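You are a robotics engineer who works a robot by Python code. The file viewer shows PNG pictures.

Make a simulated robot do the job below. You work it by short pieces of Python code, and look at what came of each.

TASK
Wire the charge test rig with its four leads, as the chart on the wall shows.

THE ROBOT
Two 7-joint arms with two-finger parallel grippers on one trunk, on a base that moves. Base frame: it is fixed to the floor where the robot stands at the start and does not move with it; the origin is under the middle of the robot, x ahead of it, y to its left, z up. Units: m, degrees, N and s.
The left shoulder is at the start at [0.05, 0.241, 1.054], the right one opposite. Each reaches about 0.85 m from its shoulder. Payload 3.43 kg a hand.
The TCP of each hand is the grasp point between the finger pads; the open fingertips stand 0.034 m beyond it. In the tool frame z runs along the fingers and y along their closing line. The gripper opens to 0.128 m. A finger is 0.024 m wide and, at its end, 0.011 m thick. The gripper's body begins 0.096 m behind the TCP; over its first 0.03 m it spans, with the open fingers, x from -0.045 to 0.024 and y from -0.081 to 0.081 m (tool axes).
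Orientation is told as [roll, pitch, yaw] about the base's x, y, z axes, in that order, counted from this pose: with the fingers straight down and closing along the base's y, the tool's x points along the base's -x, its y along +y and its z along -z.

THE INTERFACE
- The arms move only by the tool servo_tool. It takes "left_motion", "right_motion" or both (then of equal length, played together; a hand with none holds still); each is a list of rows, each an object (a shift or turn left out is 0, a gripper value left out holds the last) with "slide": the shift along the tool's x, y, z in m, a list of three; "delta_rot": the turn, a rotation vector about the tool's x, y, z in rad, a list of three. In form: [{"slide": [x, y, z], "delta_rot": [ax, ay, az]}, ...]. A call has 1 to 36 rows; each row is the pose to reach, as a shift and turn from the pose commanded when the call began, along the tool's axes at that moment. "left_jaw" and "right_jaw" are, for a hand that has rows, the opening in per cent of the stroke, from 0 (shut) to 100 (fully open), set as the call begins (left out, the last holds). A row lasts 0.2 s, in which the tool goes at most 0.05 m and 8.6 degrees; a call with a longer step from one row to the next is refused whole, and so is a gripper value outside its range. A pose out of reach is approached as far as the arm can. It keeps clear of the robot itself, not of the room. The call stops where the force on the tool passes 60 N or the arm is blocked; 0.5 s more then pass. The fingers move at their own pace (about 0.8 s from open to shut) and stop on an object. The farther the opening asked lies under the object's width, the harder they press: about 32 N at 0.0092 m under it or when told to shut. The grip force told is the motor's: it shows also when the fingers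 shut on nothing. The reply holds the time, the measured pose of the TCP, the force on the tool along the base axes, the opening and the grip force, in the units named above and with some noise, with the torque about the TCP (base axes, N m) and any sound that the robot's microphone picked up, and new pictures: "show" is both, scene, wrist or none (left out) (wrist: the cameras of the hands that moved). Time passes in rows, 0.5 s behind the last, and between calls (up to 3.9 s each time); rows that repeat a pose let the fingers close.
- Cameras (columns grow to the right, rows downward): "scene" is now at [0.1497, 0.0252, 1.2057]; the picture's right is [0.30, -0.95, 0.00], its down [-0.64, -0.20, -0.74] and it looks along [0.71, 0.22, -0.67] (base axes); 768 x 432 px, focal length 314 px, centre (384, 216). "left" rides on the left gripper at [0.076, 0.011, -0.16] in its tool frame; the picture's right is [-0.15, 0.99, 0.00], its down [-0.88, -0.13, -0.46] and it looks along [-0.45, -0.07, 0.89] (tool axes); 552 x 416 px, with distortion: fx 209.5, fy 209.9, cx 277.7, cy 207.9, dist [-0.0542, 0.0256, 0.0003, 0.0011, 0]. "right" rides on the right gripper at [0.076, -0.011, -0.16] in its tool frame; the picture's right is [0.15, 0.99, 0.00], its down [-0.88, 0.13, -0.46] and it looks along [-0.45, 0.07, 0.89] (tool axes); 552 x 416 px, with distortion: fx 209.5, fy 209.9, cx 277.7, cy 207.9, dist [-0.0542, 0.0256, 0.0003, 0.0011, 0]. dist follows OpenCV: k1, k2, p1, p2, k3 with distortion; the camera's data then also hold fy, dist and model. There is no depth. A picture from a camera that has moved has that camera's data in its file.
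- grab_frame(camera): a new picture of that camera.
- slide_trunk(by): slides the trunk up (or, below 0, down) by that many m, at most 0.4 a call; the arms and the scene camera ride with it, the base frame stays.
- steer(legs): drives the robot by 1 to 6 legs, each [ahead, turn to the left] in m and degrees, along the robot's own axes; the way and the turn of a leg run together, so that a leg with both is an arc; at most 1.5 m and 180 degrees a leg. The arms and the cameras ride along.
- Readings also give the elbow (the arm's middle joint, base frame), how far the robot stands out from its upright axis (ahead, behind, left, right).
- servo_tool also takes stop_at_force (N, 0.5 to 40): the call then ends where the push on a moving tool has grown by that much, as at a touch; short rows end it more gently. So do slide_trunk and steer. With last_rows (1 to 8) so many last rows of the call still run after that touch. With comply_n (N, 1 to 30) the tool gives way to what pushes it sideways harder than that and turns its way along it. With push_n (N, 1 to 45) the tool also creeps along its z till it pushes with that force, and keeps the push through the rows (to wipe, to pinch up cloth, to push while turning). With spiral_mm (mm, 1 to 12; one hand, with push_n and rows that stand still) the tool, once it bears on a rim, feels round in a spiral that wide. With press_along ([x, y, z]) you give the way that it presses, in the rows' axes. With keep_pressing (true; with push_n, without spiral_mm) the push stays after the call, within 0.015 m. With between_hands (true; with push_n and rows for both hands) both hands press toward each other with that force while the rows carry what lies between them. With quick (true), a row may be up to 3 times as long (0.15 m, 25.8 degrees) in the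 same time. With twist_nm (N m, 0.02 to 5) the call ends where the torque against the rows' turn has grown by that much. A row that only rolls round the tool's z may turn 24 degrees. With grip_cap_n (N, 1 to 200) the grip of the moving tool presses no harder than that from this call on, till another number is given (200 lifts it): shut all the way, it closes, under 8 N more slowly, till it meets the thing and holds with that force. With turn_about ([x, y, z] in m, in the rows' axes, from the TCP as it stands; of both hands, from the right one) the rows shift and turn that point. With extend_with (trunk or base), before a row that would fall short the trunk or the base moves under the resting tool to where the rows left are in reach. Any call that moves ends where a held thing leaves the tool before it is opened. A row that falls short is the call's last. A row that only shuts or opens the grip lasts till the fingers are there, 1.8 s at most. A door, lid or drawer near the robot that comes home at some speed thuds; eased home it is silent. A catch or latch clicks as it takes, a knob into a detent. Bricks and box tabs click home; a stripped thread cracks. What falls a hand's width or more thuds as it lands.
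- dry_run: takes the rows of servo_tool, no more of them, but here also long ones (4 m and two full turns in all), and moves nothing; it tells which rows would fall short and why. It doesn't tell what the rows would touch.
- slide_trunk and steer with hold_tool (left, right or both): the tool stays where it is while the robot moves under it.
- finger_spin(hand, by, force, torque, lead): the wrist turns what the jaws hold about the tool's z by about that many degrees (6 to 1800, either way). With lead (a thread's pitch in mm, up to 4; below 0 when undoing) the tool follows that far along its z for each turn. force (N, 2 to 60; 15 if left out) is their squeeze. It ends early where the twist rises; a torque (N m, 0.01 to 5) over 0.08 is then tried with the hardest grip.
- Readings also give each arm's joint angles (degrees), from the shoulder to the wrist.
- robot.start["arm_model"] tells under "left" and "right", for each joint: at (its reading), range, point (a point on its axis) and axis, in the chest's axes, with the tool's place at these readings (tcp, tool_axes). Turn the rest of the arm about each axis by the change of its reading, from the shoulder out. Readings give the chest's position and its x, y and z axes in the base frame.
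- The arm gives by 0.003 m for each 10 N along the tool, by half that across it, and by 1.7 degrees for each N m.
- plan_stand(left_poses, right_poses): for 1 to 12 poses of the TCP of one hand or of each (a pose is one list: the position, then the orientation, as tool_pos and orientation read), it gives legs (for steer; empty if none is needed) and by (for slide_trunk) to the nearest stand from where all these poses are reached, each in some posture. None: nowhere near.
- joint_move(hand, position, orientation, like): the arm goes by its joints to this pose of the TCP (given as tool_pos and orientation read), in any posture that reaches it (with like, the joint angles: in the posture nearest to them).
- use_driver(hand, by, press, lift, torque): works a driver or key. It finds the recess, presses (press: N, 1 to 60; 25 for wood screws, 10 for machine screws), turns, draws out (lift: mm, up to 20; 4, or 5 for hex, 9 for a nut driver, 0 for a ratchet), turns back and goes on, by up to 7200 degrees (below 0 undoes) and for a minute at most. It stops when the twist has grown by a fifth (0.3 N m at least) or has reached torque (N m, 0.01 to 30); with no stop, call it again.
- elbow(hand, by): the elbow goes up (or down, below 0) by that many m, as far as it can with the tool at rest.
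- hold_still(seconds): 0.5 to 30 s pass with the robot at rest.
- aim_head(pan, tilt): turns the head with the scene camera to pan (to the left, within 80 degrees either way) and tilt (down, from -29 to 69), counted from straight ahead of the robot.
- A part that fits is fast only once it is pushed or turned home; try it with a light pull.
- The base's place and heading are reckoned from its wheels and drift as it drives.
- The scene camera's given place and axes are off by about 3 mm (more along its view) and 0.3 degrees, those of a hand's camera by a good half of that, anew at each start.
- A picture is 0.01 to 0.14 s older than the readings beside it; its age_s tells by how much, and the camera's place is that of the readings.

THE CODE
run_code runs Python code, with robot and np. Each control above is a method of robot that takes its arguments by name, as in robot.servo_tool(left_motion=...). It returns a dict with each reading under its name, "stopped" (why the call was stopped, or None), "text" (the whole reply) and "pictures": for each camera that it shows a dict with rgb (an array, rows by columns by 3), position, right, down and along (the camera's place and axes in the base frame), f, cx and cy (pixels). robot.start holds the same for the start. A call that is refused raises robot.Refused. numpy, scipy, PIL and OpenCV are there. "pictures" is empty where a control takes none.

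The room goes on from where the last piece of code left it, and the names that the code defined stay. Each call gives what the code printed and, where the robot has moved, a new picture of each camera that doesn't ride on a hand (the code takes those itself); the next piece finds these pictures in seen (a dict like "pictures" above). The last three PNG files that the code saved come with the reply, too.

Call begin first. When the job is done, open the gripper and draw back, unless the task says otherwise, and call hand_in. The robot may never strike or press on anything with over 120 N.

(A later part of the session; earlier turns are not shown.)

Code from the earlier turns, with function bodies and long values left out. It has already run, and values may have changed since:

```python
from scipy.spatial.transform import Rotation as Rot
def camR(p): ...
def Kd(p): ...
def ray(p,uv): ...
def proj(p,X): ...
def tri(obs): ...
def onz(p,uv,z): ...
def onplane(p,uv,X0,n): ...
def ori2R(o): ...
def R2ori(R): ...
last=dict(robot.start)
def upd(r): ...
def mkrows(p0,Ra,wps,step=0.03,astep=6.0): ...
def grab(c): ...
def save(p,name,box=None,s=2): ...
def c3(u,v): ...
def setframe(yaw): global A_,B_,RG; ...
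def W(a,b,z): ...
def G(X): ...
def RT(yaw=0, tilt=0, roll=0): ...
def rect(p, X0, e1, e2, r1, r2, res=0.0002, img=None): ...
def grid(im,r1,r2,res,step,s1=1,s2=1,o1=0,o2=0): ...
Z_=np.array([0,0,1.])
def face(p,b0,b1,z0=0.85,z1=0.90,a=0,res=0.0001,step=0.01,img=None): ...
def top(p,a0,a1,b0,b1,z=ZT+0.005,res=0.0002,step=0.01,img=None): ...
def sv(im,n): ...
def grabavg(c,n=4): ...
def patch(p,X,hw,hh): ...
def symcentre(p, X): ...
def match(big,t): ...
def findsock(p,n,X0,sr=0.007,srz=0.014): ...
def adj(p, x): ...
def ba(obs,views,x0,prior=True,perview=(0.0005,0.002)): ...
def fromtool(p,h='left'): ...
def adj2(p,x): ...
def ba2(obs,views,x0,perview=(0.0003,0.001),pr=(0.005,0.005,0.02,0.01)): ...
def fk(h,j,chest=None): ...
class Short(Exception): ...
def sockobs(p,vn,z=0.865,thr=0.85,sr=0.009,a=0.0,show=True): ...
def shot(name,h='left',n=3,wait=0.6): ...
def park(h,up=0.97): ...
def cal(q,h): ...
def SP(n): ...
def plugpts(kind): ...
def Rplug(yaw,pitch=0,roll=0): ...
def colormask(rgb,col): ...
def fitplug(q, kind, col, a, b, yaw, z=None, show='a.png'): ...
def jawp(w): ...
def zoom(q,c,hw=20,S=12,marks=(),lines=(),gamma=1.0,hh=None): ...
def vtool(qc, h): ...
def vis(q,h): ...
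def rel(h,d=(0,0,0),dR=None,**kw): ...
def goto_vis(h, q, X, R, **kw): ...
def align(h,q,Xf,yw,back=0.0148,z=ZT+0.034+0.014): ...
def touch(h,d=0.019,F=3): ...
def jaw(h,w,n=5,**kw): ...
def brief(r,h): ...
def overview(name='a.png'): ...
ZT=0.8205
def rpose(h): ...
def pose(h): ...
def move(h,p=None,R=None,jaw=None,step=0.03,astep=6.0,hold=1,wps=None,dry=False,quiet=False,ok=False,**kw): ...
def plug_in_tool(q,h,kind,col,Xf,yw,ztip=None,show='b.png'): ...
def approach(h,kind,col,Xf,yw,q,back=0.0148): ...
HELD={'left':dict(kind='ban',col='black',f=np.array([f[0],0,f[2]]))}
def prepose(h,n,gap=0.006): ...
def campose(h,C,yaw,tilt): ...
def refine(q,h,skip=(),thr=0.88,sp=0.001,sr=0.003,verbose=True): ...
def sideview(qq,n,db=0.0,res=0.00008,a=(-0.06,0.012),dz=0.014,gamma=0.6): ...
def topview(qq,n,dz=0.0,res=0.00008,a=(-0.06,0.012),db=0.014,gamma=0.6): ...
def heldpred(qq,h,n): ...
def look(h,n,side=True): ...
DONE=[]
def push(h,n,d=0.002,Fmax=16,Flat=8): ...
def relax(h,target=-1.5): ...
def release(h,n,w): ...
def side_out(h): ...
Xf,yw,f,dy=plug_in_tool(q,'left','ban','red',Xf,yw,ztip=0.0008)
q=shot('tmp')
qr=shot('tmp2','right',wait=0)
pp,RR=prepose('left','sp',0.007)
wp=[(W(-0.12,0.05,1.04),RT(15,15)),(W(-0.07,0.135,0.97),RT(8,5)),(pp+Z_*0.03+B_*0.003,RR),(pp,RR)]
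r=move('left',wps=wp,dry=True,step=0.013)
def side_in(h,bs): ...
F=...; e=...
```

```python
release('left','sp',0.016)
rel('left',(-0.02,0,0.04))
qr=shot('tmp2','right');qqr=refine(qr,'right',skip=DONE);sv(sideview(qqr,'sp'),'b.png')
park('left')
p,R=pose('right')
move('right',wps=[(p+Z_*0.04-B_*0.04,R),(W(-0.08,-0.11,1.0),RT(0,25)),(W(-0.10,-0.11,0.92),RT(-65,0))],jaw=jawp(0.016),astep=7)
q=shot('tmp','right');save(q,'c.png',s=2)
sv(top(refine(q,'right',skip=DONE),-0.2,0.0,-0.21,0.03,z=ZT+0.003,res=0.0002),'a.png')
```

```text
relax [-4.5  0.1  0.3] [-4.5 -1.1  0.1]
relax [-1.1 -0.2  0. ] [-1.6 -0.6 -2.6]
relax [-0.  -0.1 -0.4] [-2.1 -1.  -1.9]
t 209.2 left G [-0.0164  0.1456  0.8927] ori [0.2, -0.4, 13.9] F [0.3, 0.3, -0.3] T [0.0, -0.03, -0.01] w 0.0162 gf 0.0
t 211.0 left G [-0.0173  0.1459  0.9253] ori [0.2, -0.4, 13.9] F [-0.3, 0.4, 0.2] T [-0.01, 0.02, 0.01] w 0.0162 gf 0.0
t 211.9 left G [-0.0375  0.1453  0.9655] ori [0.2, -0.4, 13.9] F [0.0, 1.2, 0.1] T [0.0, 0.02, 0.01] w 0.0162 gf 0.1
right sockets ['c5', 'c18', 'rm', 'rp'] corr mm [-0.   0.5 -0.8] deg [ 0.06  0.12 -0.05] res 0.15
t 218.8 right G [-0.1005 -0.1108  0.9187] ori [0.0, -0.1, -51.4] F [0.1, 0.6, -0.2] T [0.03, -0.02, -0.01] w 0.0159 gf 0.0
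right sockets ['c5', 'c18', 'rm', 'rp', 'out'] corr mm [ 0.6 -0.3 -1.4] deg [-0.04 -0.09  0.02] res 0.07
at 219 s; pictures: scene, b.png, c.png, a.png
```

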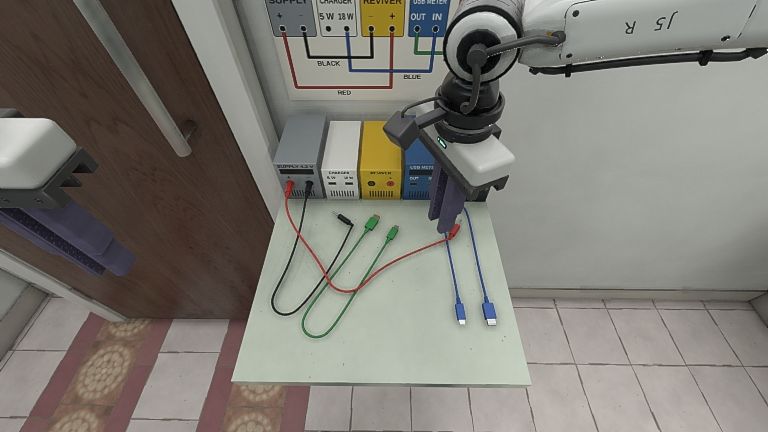

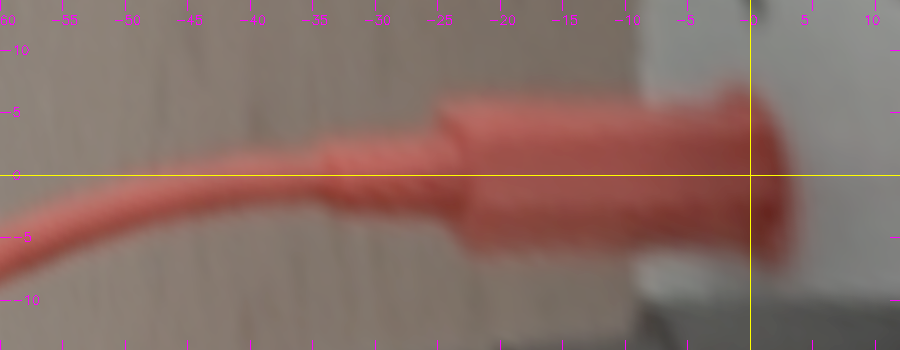

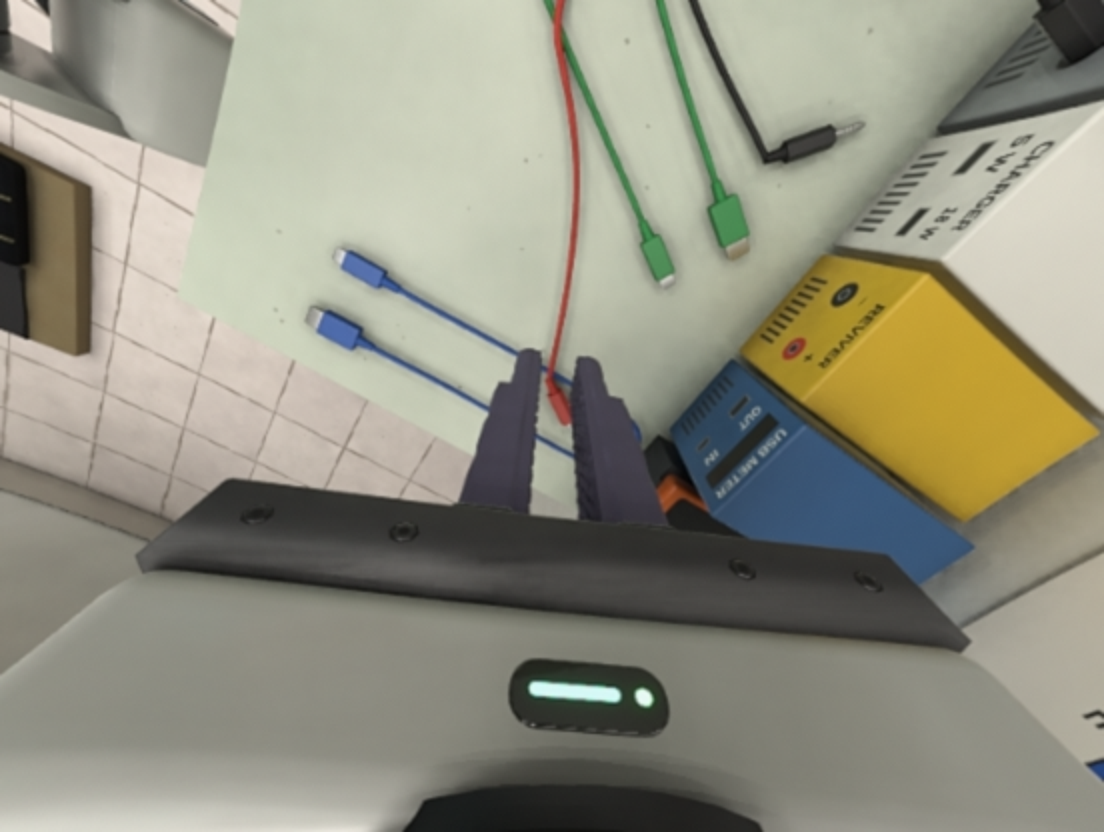

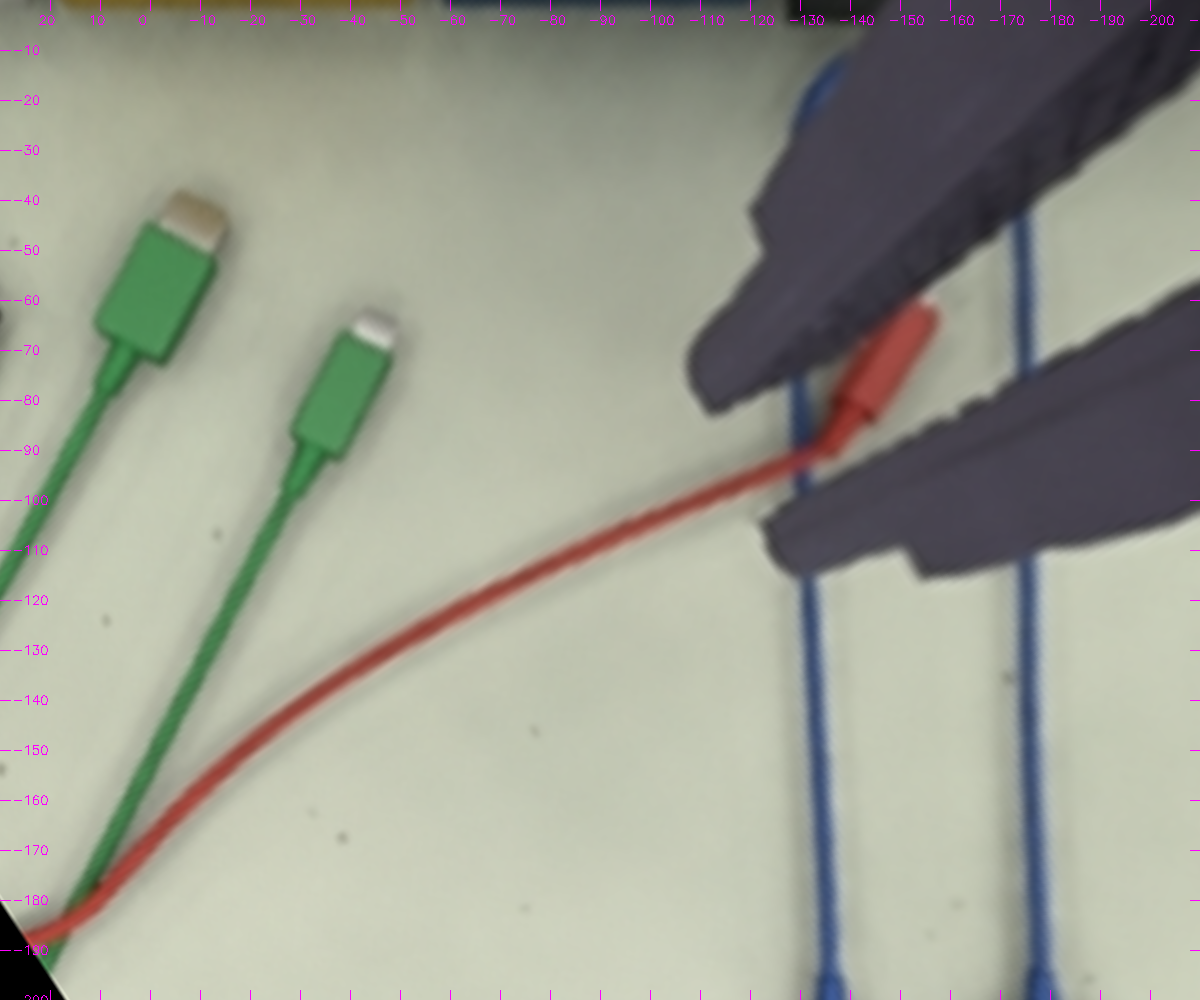

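```python
goto_vis('right',q,W(-0.1018,-0.104,ZT+0.034+0.012),RT(-67,0),step=0.012)
r=rel('right',(0,0,-0.017),step=0.0008,hold=0,stop_at_force=3)
rel('right',(0,0,0.0007),quiet=True)
q=shot('tmp','right');sv(zoom(q,(276,180),50,8),'b.png')
jaw('right',0.0)
rel('right',(0,0,0.04),step=0.008)
q=shot('tmp','right');save(q,'a.png',s=2)
```

```text
t 220.8 right G [-0.1016 -0.1048  0.8673] ori [-0.5, 0.0, -53.1] F [0.5, -0.5, 0.4] T [0.03, 0.02, 0.01] w 0.0159 gf 0.1
t 225.5 right G [-0.1005 -0.1032  0.8547] ori [-0.3, -0.1, -53.1] F [0.1, -0.3, -0.1] T [0.01, -0.02, -0.02] w 0.0159 gf 0.1
   > stopped in row 21 (right hand): the force on the tool changed by as much as was asked; the commanded pose now lies on the row's line, as far along as the tool got
t 228.2 right G [-0.1016 -0.1041  0.8549] ori [-0.3, -0.1, -53.1] F [-0.6, 0.1, 0.8] T [0.04, -0.01, -0.01] w 0.0026 gf 32.2
t 229.8 right G [-0.1004 -0.1077  0.8946] ori [-0.3, -0.1, -53.1] F [-0.1, 0.0, 0.0] T [0.05, -0.01, -0.03] w 0.0026 gf 32.1
at 230 s; pictures: scene, b.png, a.png
```

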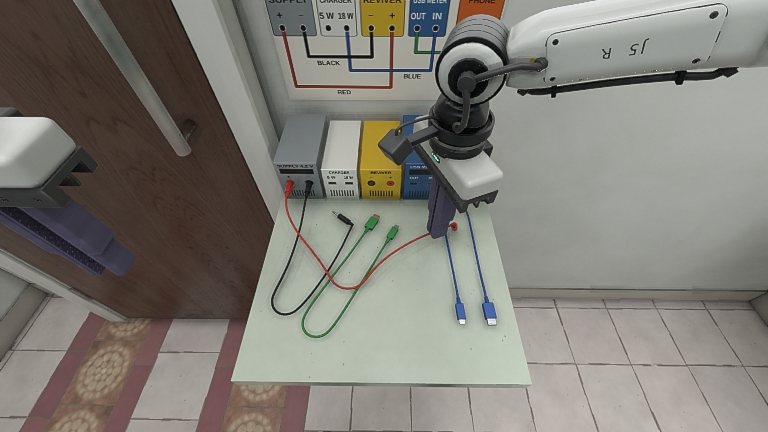

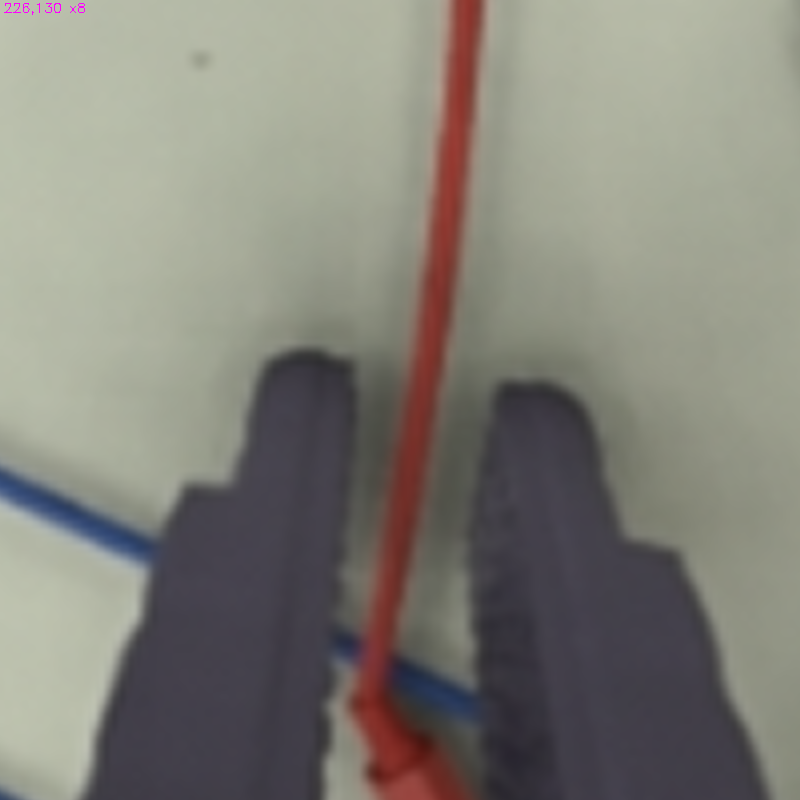

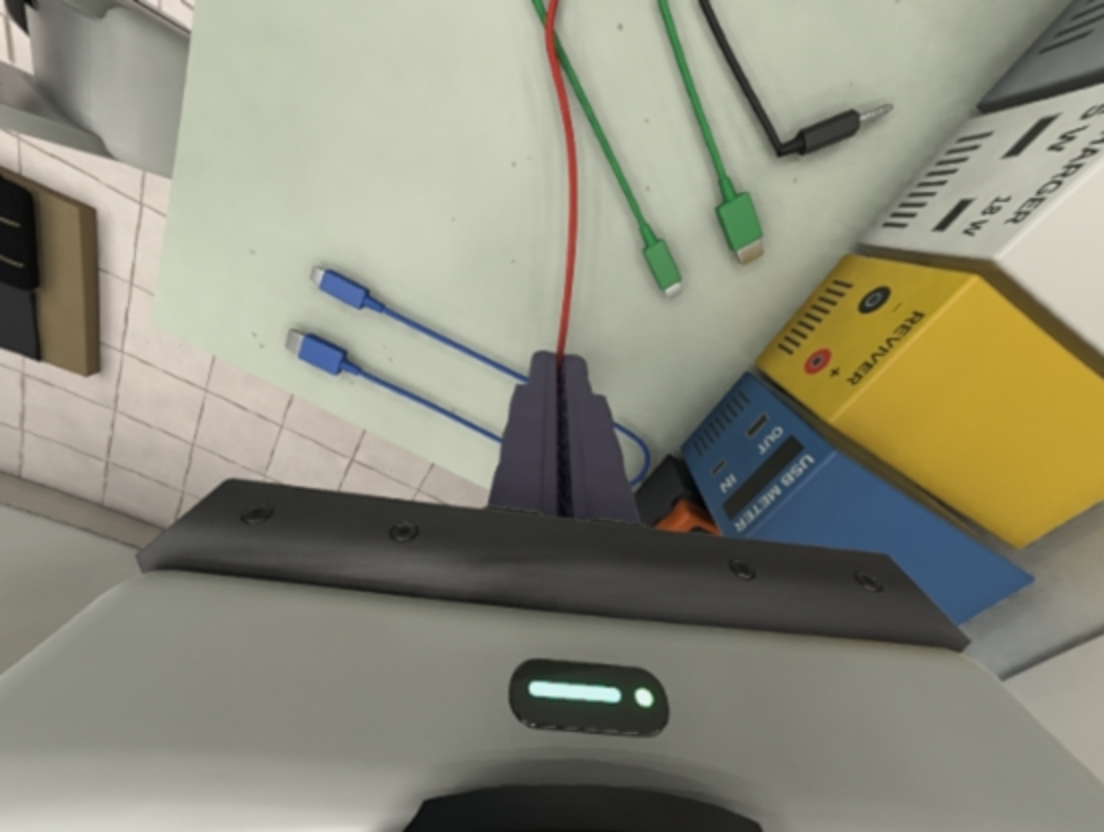

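```python
move('right',wps=[(W(-0.105,-0.10,0.92),RT(-67)),(W(-0.18,-0.06,0.92),RT(-67)),(W(-0.19,-0.05,0.90),RT(-67)),(W(-0.205,-0.018,0.863),RT(-67))],step=0.007)
qs=overview('a.png')
```

```text
t 236.5 right G [-0.2039 -0.0172  0.8631] ori [-0.3, -0.1, -53.1] F [-0.4, 0.2, -0.6] T [0.01, -0.01, -0.02] w 0.0026 gf 32.2
at 236 s; pictures: scene, a.png
```

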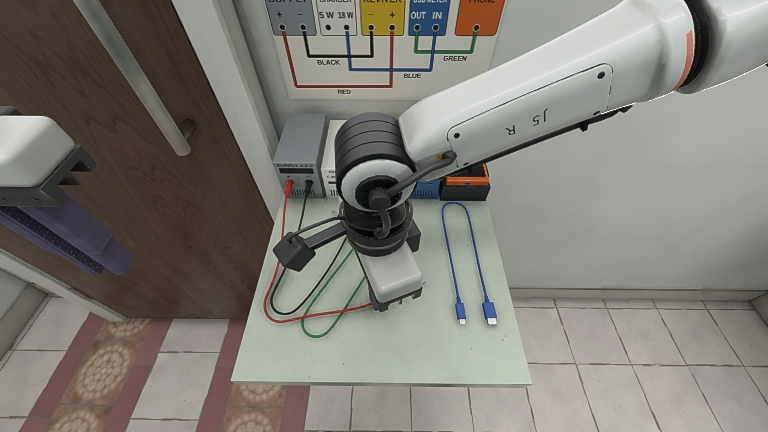

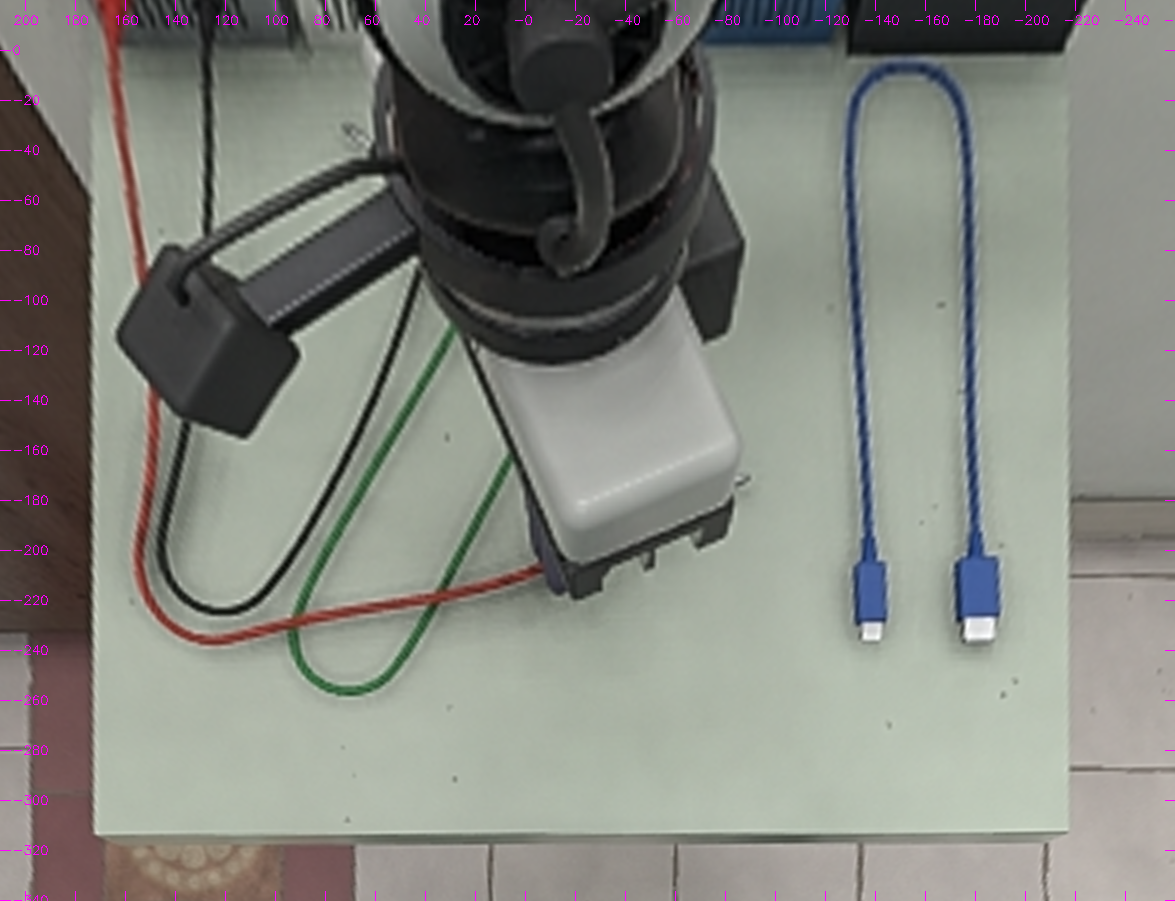

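```python
rel('right',(0,0,-0.006),step=0.002,quiet=True)
jaw('right',0.016)
rel('right',(0,0,0.05),step=0.012,quiet=True)
move('right',W(-0.083,-0.037,0.895),RT(-28),jaw=jawp(0.024),step=0.02)
q=shot('tmp','right');Xf,yw=fitplug(cal(q,'right'),'C','green',-0.079,-0.039,-28,show='b.png');save(q,'a.png',s=2)
```

```text
t 239.1 right G [-0.204  -0.0169  0.8568] ori [0.1, -0.1, -53.0] F [-0.2, -0.7, 0.2] T [-0.01, -0.03, -0.01] w 0.0166 gf 0.0
t 242.5 right G [-0.0832 -0.0357  0.8937] ori [-0.1, 0.2, -14.1] F [0.1, -0.8, -0.3] T [0.0, 0.01, -0.03] w 0.0241 gf 0.1
plug front [-0.0709 -0.0433  0.8237] yaw -27.1 centre [-0.0807 -0.0383  0.8237]
at 243 s; pictures: scene, b.png, a.png
```

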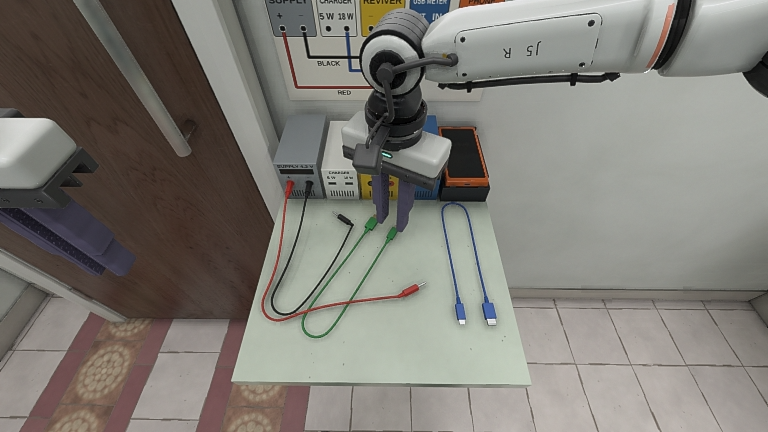

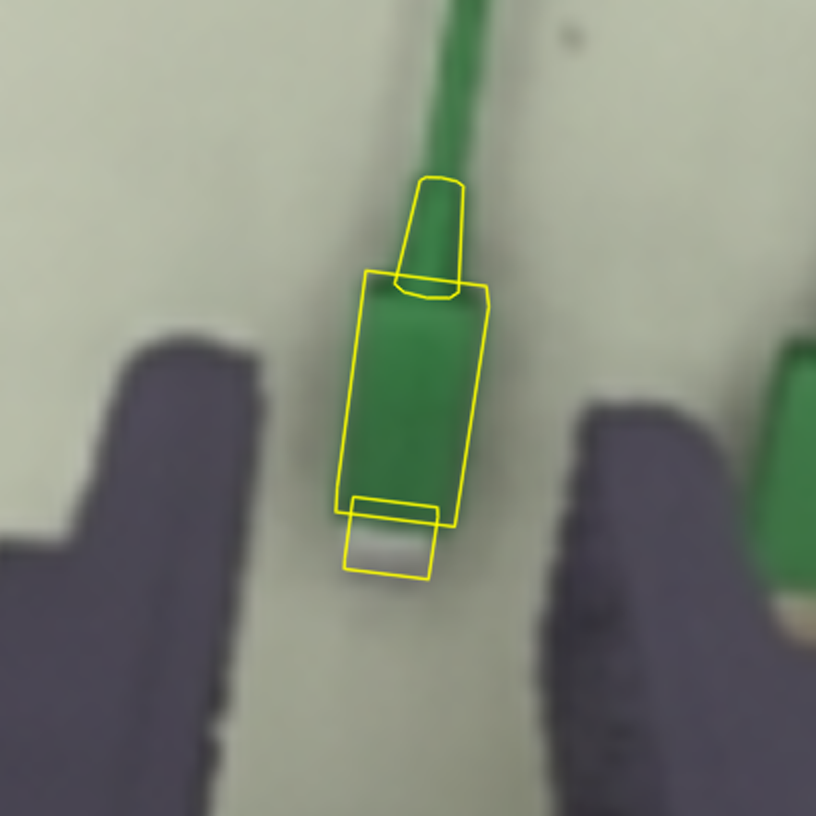

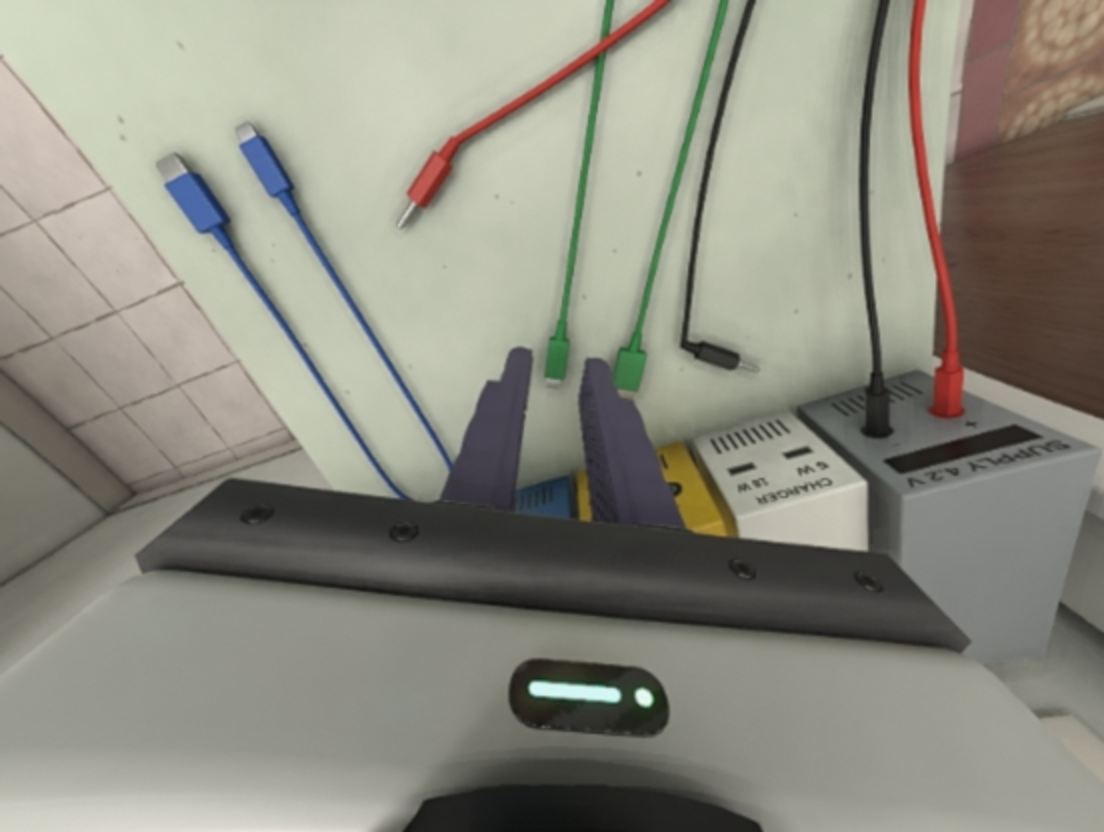

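```python
wp=[(W(-0.09,-0.06,0.94),RT(-40)),(W(-0.09,-0.15,0.95),RT(-110)),(W(-0.05,-0.176,0.94),RT(-179)),(W(-0.04,-0.176,0.90),RT(-179))]
r=move('right',wps=wp,dry=True,astep=7)
if 'every row' in r['text']: move('right',wps=wp,astep=7,jaw=jawp(0.016))
print(last['right_joint angles'])
q=shot('tmp','right');save(q,'b.png',s=2)
sv(top(cal(q,'right'),-0.1,0.02,-0.23,-0.10,z=ZT+0.002,res=0.00015),'a.png')
```

```text
every row is in reach
t 248.5 right G [-0.042  -0.175   0.8991] ori [-0.4, 0.0, -165.4] F [0.2, 0.0, -0.4] T [-0.01, 0.02, 0.02] w 0.0163 gf 0.1
[114.3, 26.8, -125.9, 91.6, -66.9, 66.5, 53.1]
at 249 s; pictures: scene, b.png, a.png
```

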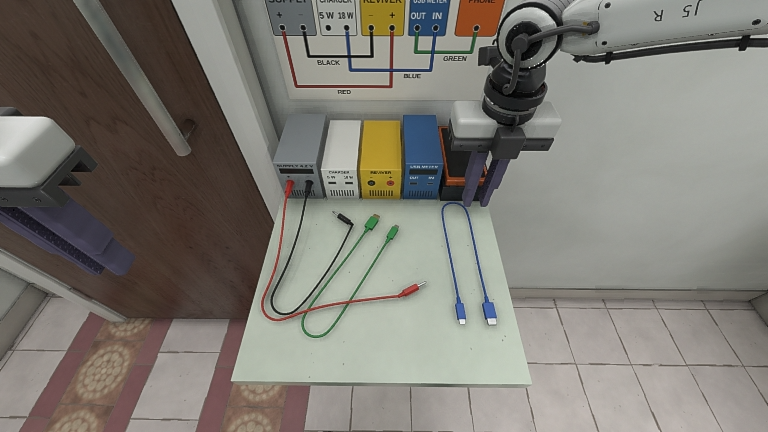

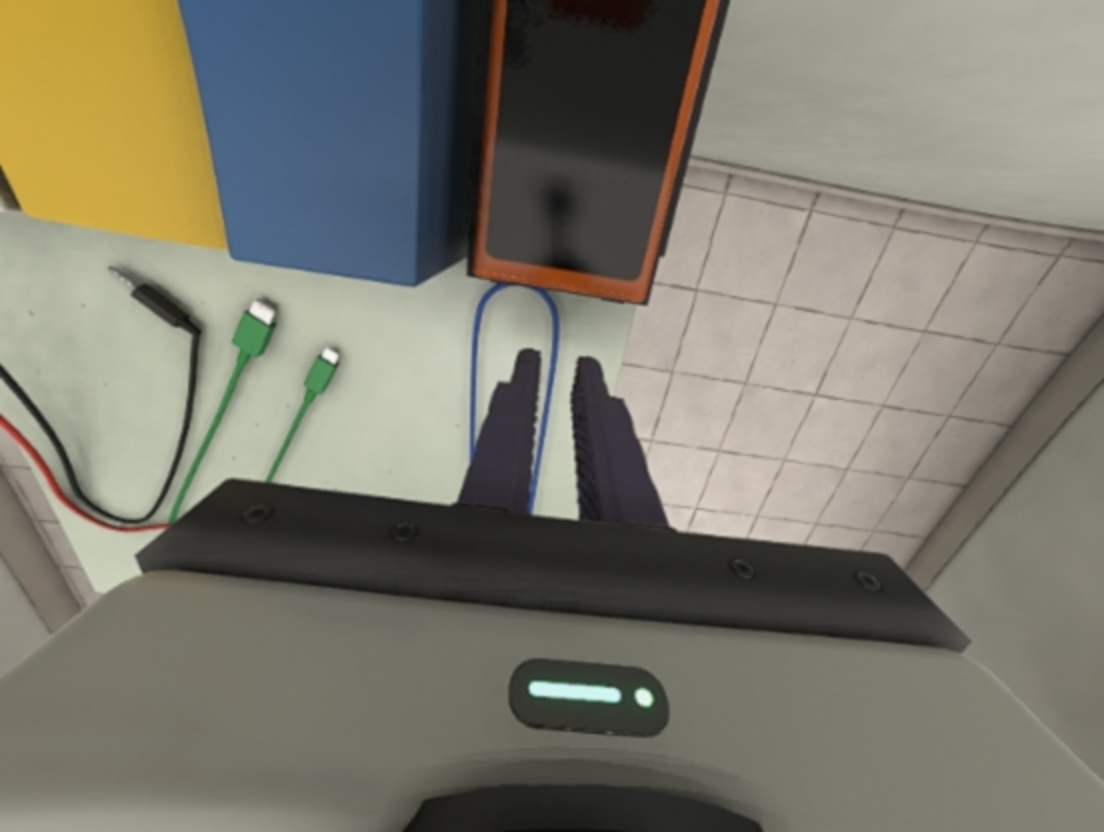

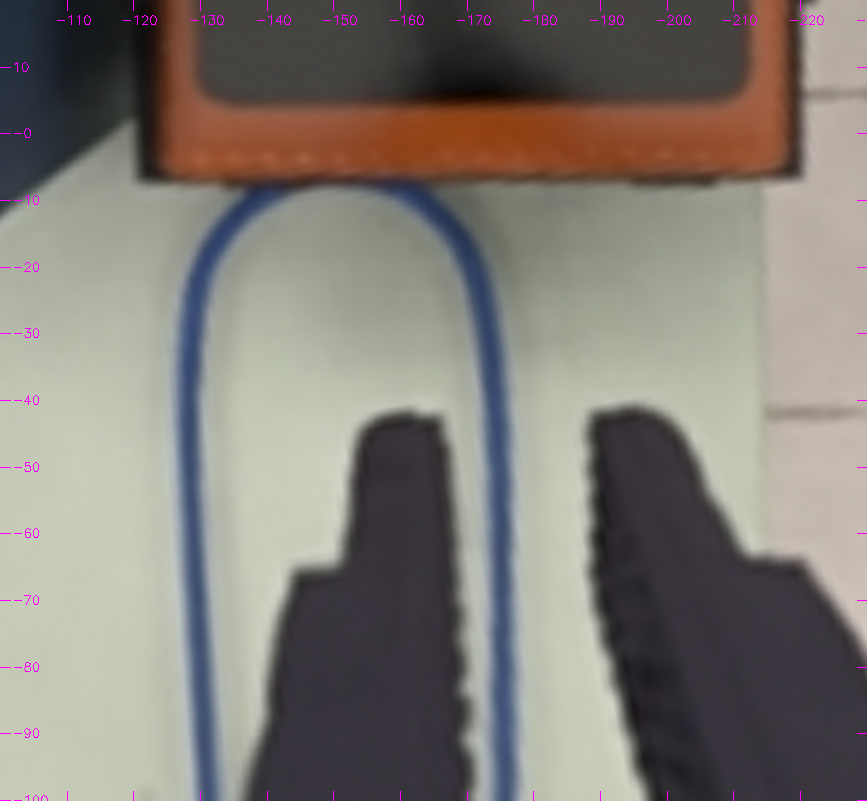

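```python
goto_vis('right',q,W(-0.034,-0.1738,ZT+0.034+0.012),RT(-176,0),step=0.012,quiet=True)
r=rel('right',(0,0,-0.017),step=0.0008,hold=0,stop_at_force=3)
rel('right',(0,0,0.0004),quiet=True)
jaw('right',0.0)
wp=[(W(-0.040,-0.172,0.89),RT(-176)),(W(-0.06,-0.165,0.95),RT(-176)),(W(-0.10,-0.16,1.0),RT(-176))]
r=move('right',wps=wp,dry=True,step=0.01)
if 'every row' in r['text']: move('right',wps=wp,step=0.01)
ql=shot('tmp2','left');save(ql,'a.png',s=2)
```

```text
t 255.1 right G [-0.0337 -0.1753  0.8542] ori [0.1, -0.2, -162.4] F [-0.5, -0.3, 0.6] T [0.01, -0.01, 0.01] w 0.0163 gf 0.0
   > stopped in row 22 (right hand): the force on the tool changed by as much as was asked; the commanded pose now lies on the row's line, as far along as the tool got
t 257.0 right G [-0.0337 -0.1753  0.8543] ori [0.1, -0.2, -162.3] F [0.4, -1.0, 0.0] T [0.02, 0.0, -0.02] w 0.0023 gf 32.1
every row is in reach
t 261.1 right G [-0.1008 -0.1592  1.0013] ori [0.1, -0.2, -162.4] F [0.1, 0.0, 1.3] T [-0.03, 0.0, 0.03] w 0.0023 gf 32.2
at 262 s; pictures: scene, a.png
```

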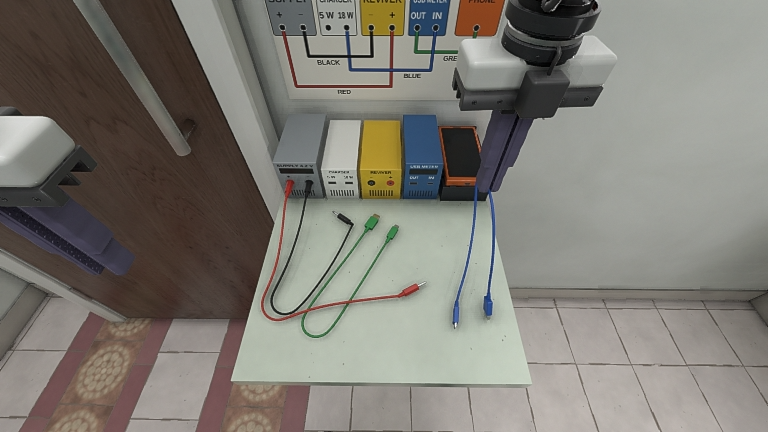

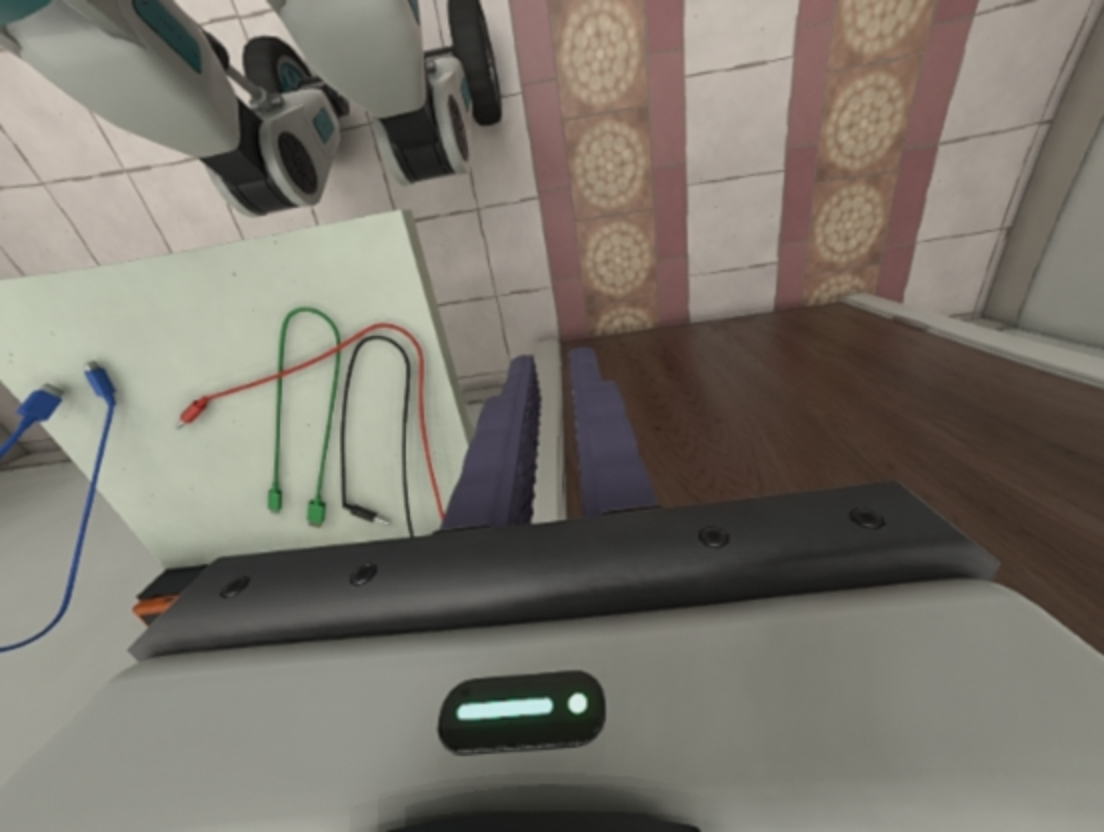

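```python
wp=[(W(-0.13,-0.155,1.07),RT(-172)),(W(-0.18,-0.125,1.075),RT(-135)),(W(-0.228,-0.085,1.075),RT(-90))]
r=move('right',wps=wp,dry=True,step=0.01,astep=4)
if 'every row' in r['text']: move('right',wps=wp,step=0.01,astep=4)
upd(robot.hold_still(seconds=2))
ql=shot('tmp2','left');save(ql,'a.png',s=2)
q=shot('tmp','right');save(q,'b.png',s=2)
```

```text
every row is in reach
t 268.1 right G [-0.2288 -0.0859  1.074 ] ori [0.2, -0.2, -76.2] F [0.1, 0.2, -0.1] T [-0.01, 0.02, -0.02] w 0.0023 gf 32.1
at 271 s; pictures: scene, a.png, b.png
```

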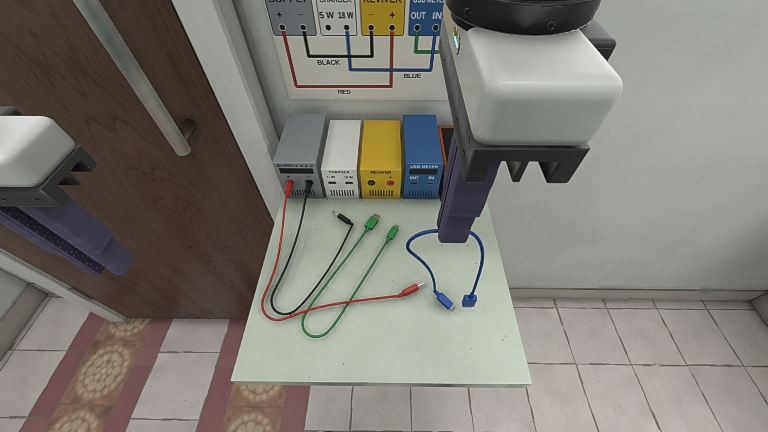

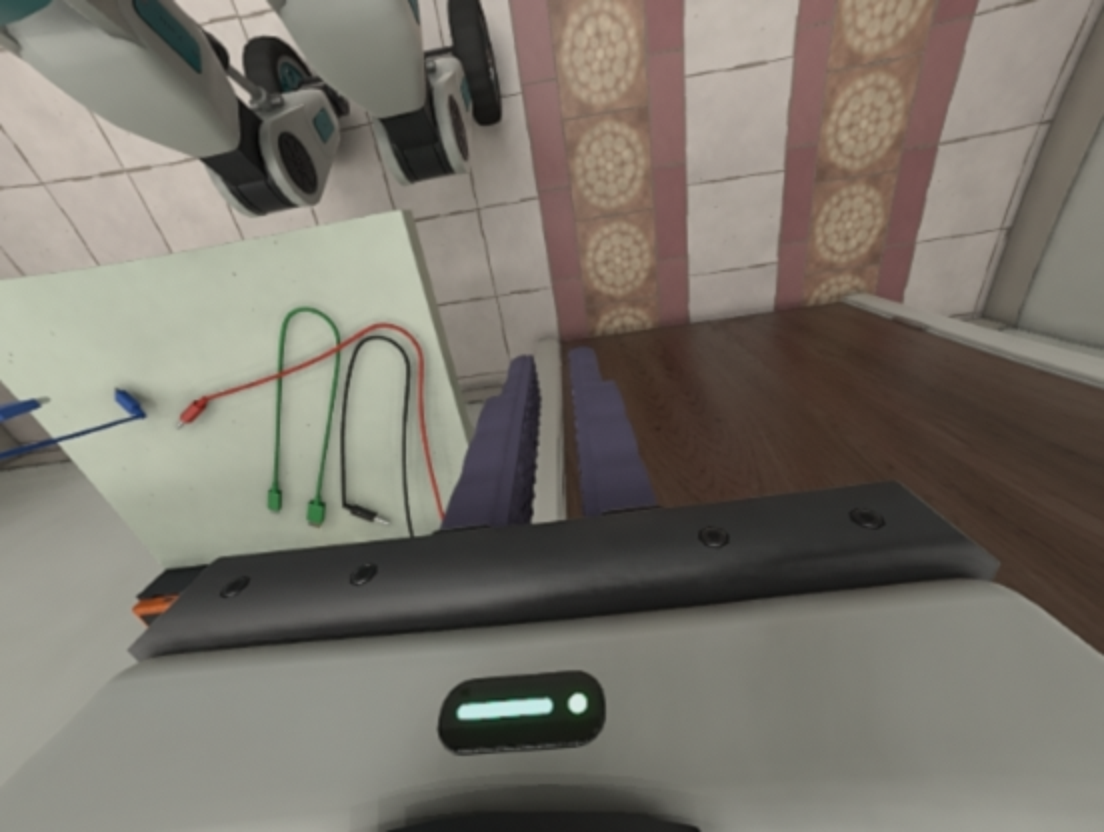

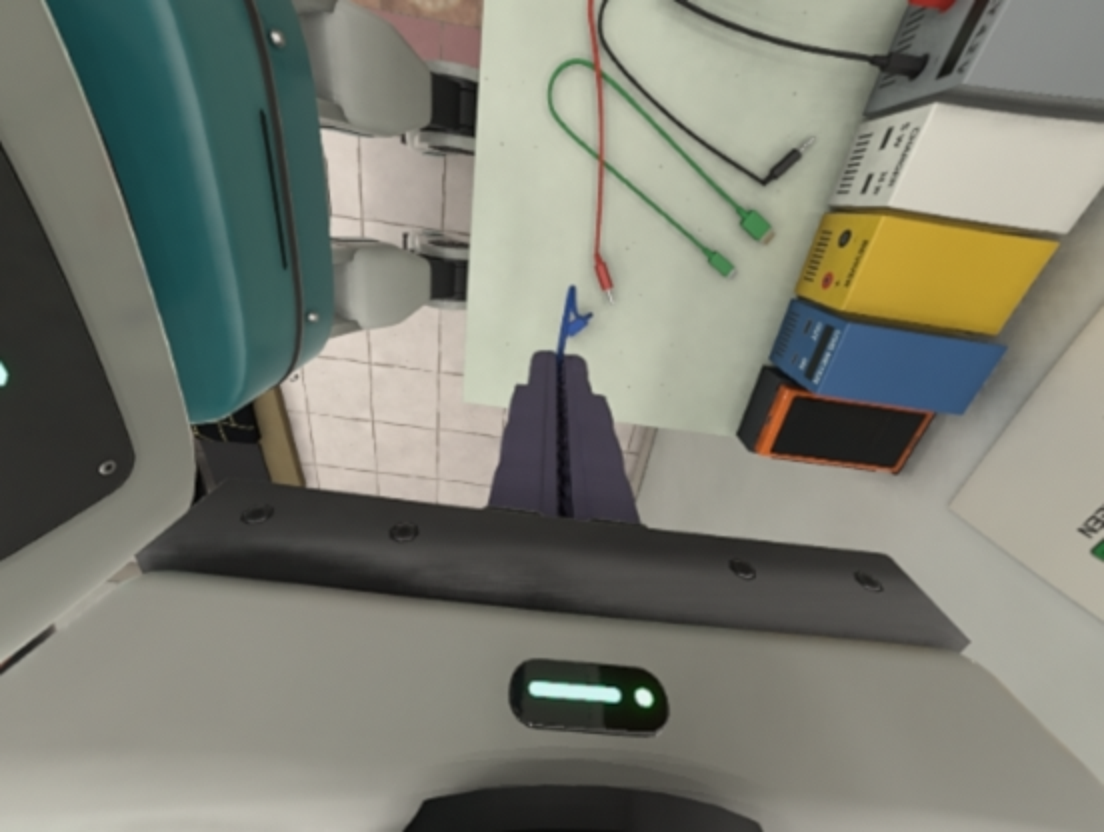

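```python
def lean(R,ax,deg): return Rot.from_rotvec(ax*np.radians(deg)).as_matrix()@R
move('left',W(-0.20,0.24,1.0),lean(RT(0,0),A_,-28),quiet=True)
Rl=lean(RT(-90),B_,14);print('tool z',Rl[:,2]@RG)
wp=[(W(-0.228,-0.10,1.115),RT(-90)),(W(-0.283,-0.15,1.115),Rl)]
r=move('right',wps=wp,dry=True,step=0.008,astep=3)
if 'every row' in r['text']: move('right',wps=wp,step=0.008,astep=3)
upd(robot.hold_still(seconds=2))
ql=shot('tmp2','left');save(ql,'a.png',s=2)
q=shot('tmp','right');save(q,'b.png',s=2)
```

```text
tool z [-0.2419  0.     -0.9703]
every row is in reach
t 276.3 right G [-0.2836 -0.1498  1.1139] ori [-13.8, 0.2, -76.3] F [-0.3, 0.2, -0.1] T [0.01, -0.02, -0.02] w 0.0023 gf 31.8
at 280 s; pictures: scene, a.png, b.png
```

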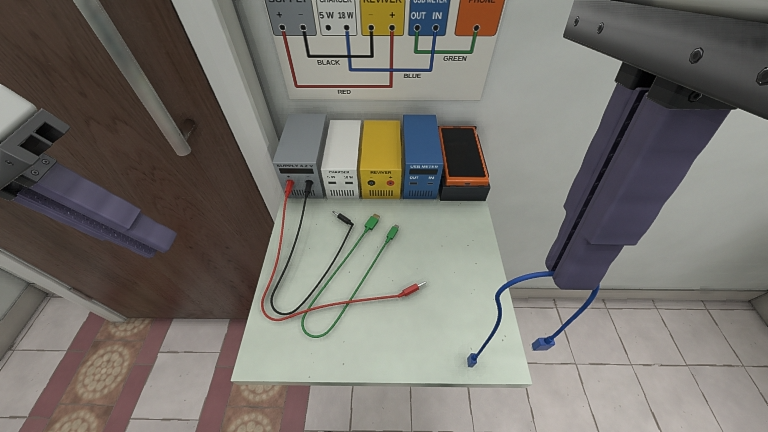

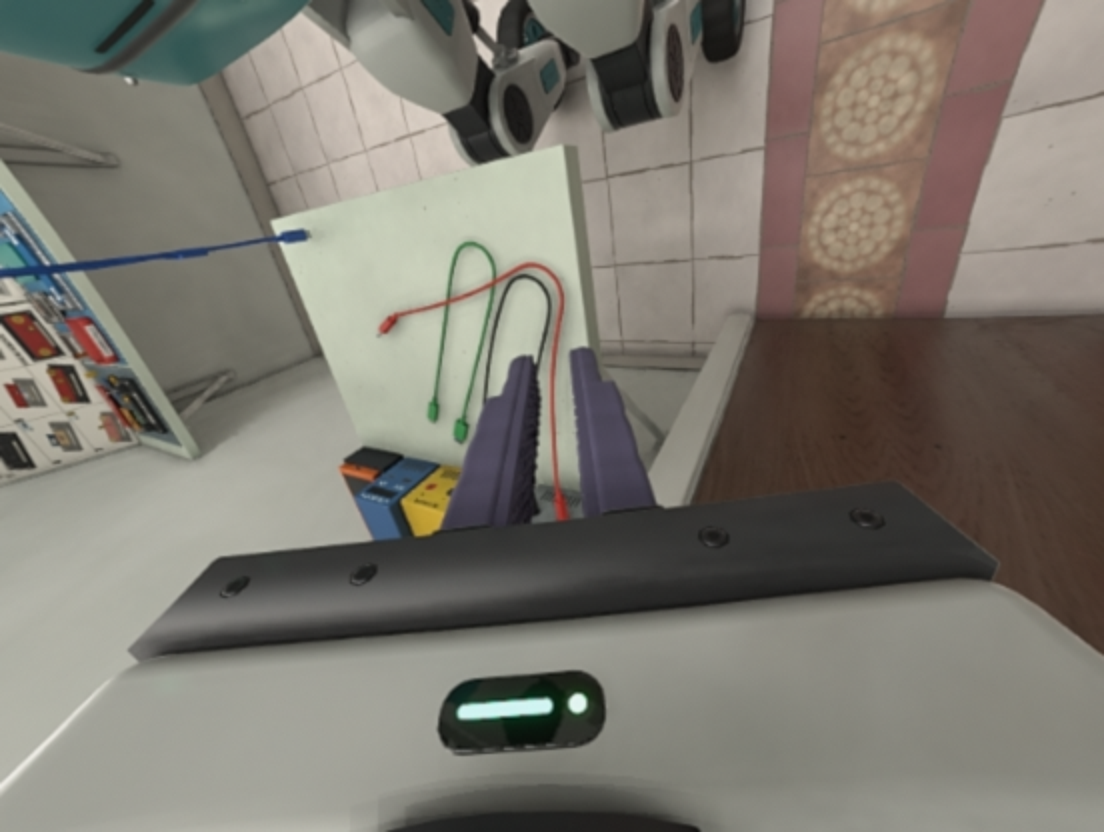

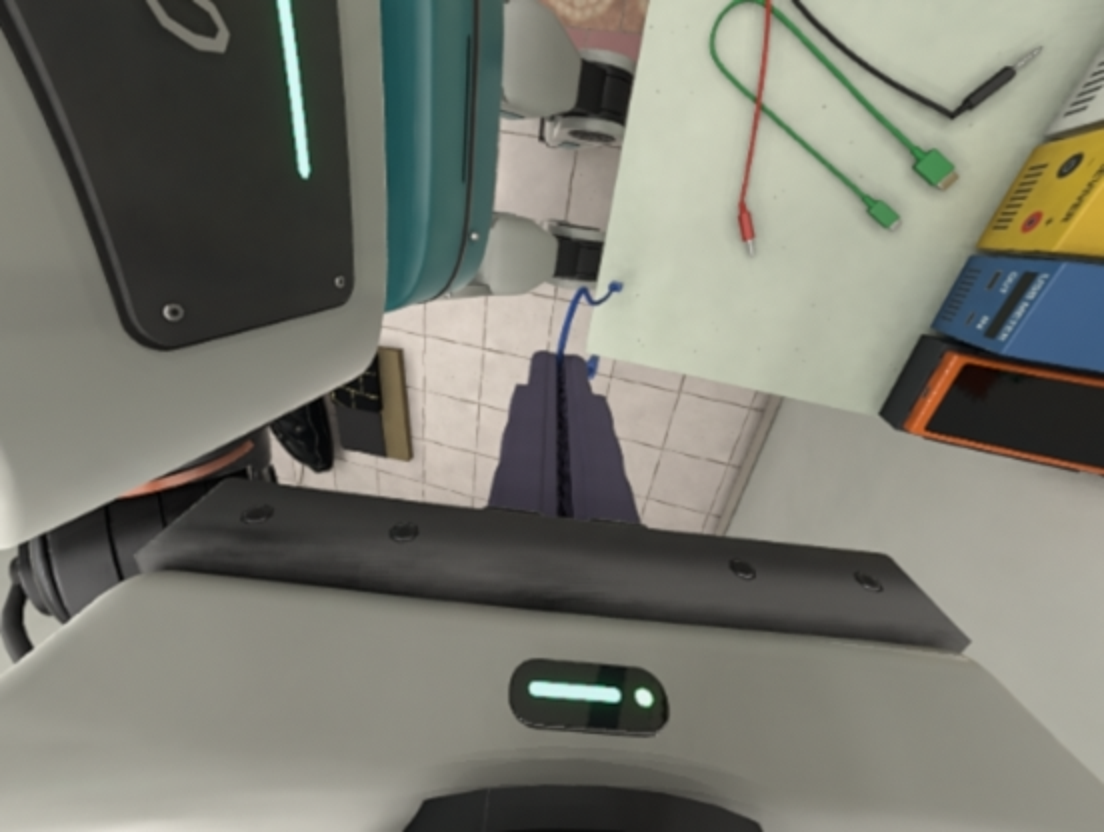

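```python
qs=grab('scene')
print('C',G(tri([(cal(ql,'left'),(307/2,235/2)),(cal(q,'right'),(618/2,286/2)),(qs,(471,365))])[0]))
print('A',G(tri([(cal(ql,'left'),(205/2,252/2)),(cal(q,'right'),(594/2,365/2)),(qs,(535,347))])[0]))
wp=[(W(-0.275,-0.14,1.10),Rl),(W(-0.272,-0.10,1.06),Rl),(W(-0.26,-0.075,1.02),lean(RT(-90),B_,10))]
move('right',wps=wp,step=0.006,astep=3)
ql=shot('tmp2','left');save(ql,'a.png',(200-100,50,400,260),s=4)
q=shot('tmp','right');save(q,'b.png',s=2)
```

```text
C [-0.2898 -0.1404  0.8268]
A [-0.2899 -0.1988  0.9043]
t 284.4 right G [-0.2601 -0.0751  1.0206] ori [-10.1, -0.1, -76.2] F [0.2, -0.4, 0.1] T [0.01, -0.01, -0.01] w 0.0023 gf 32.0
at 286 s; pictures: scene, a.png, b.png
```

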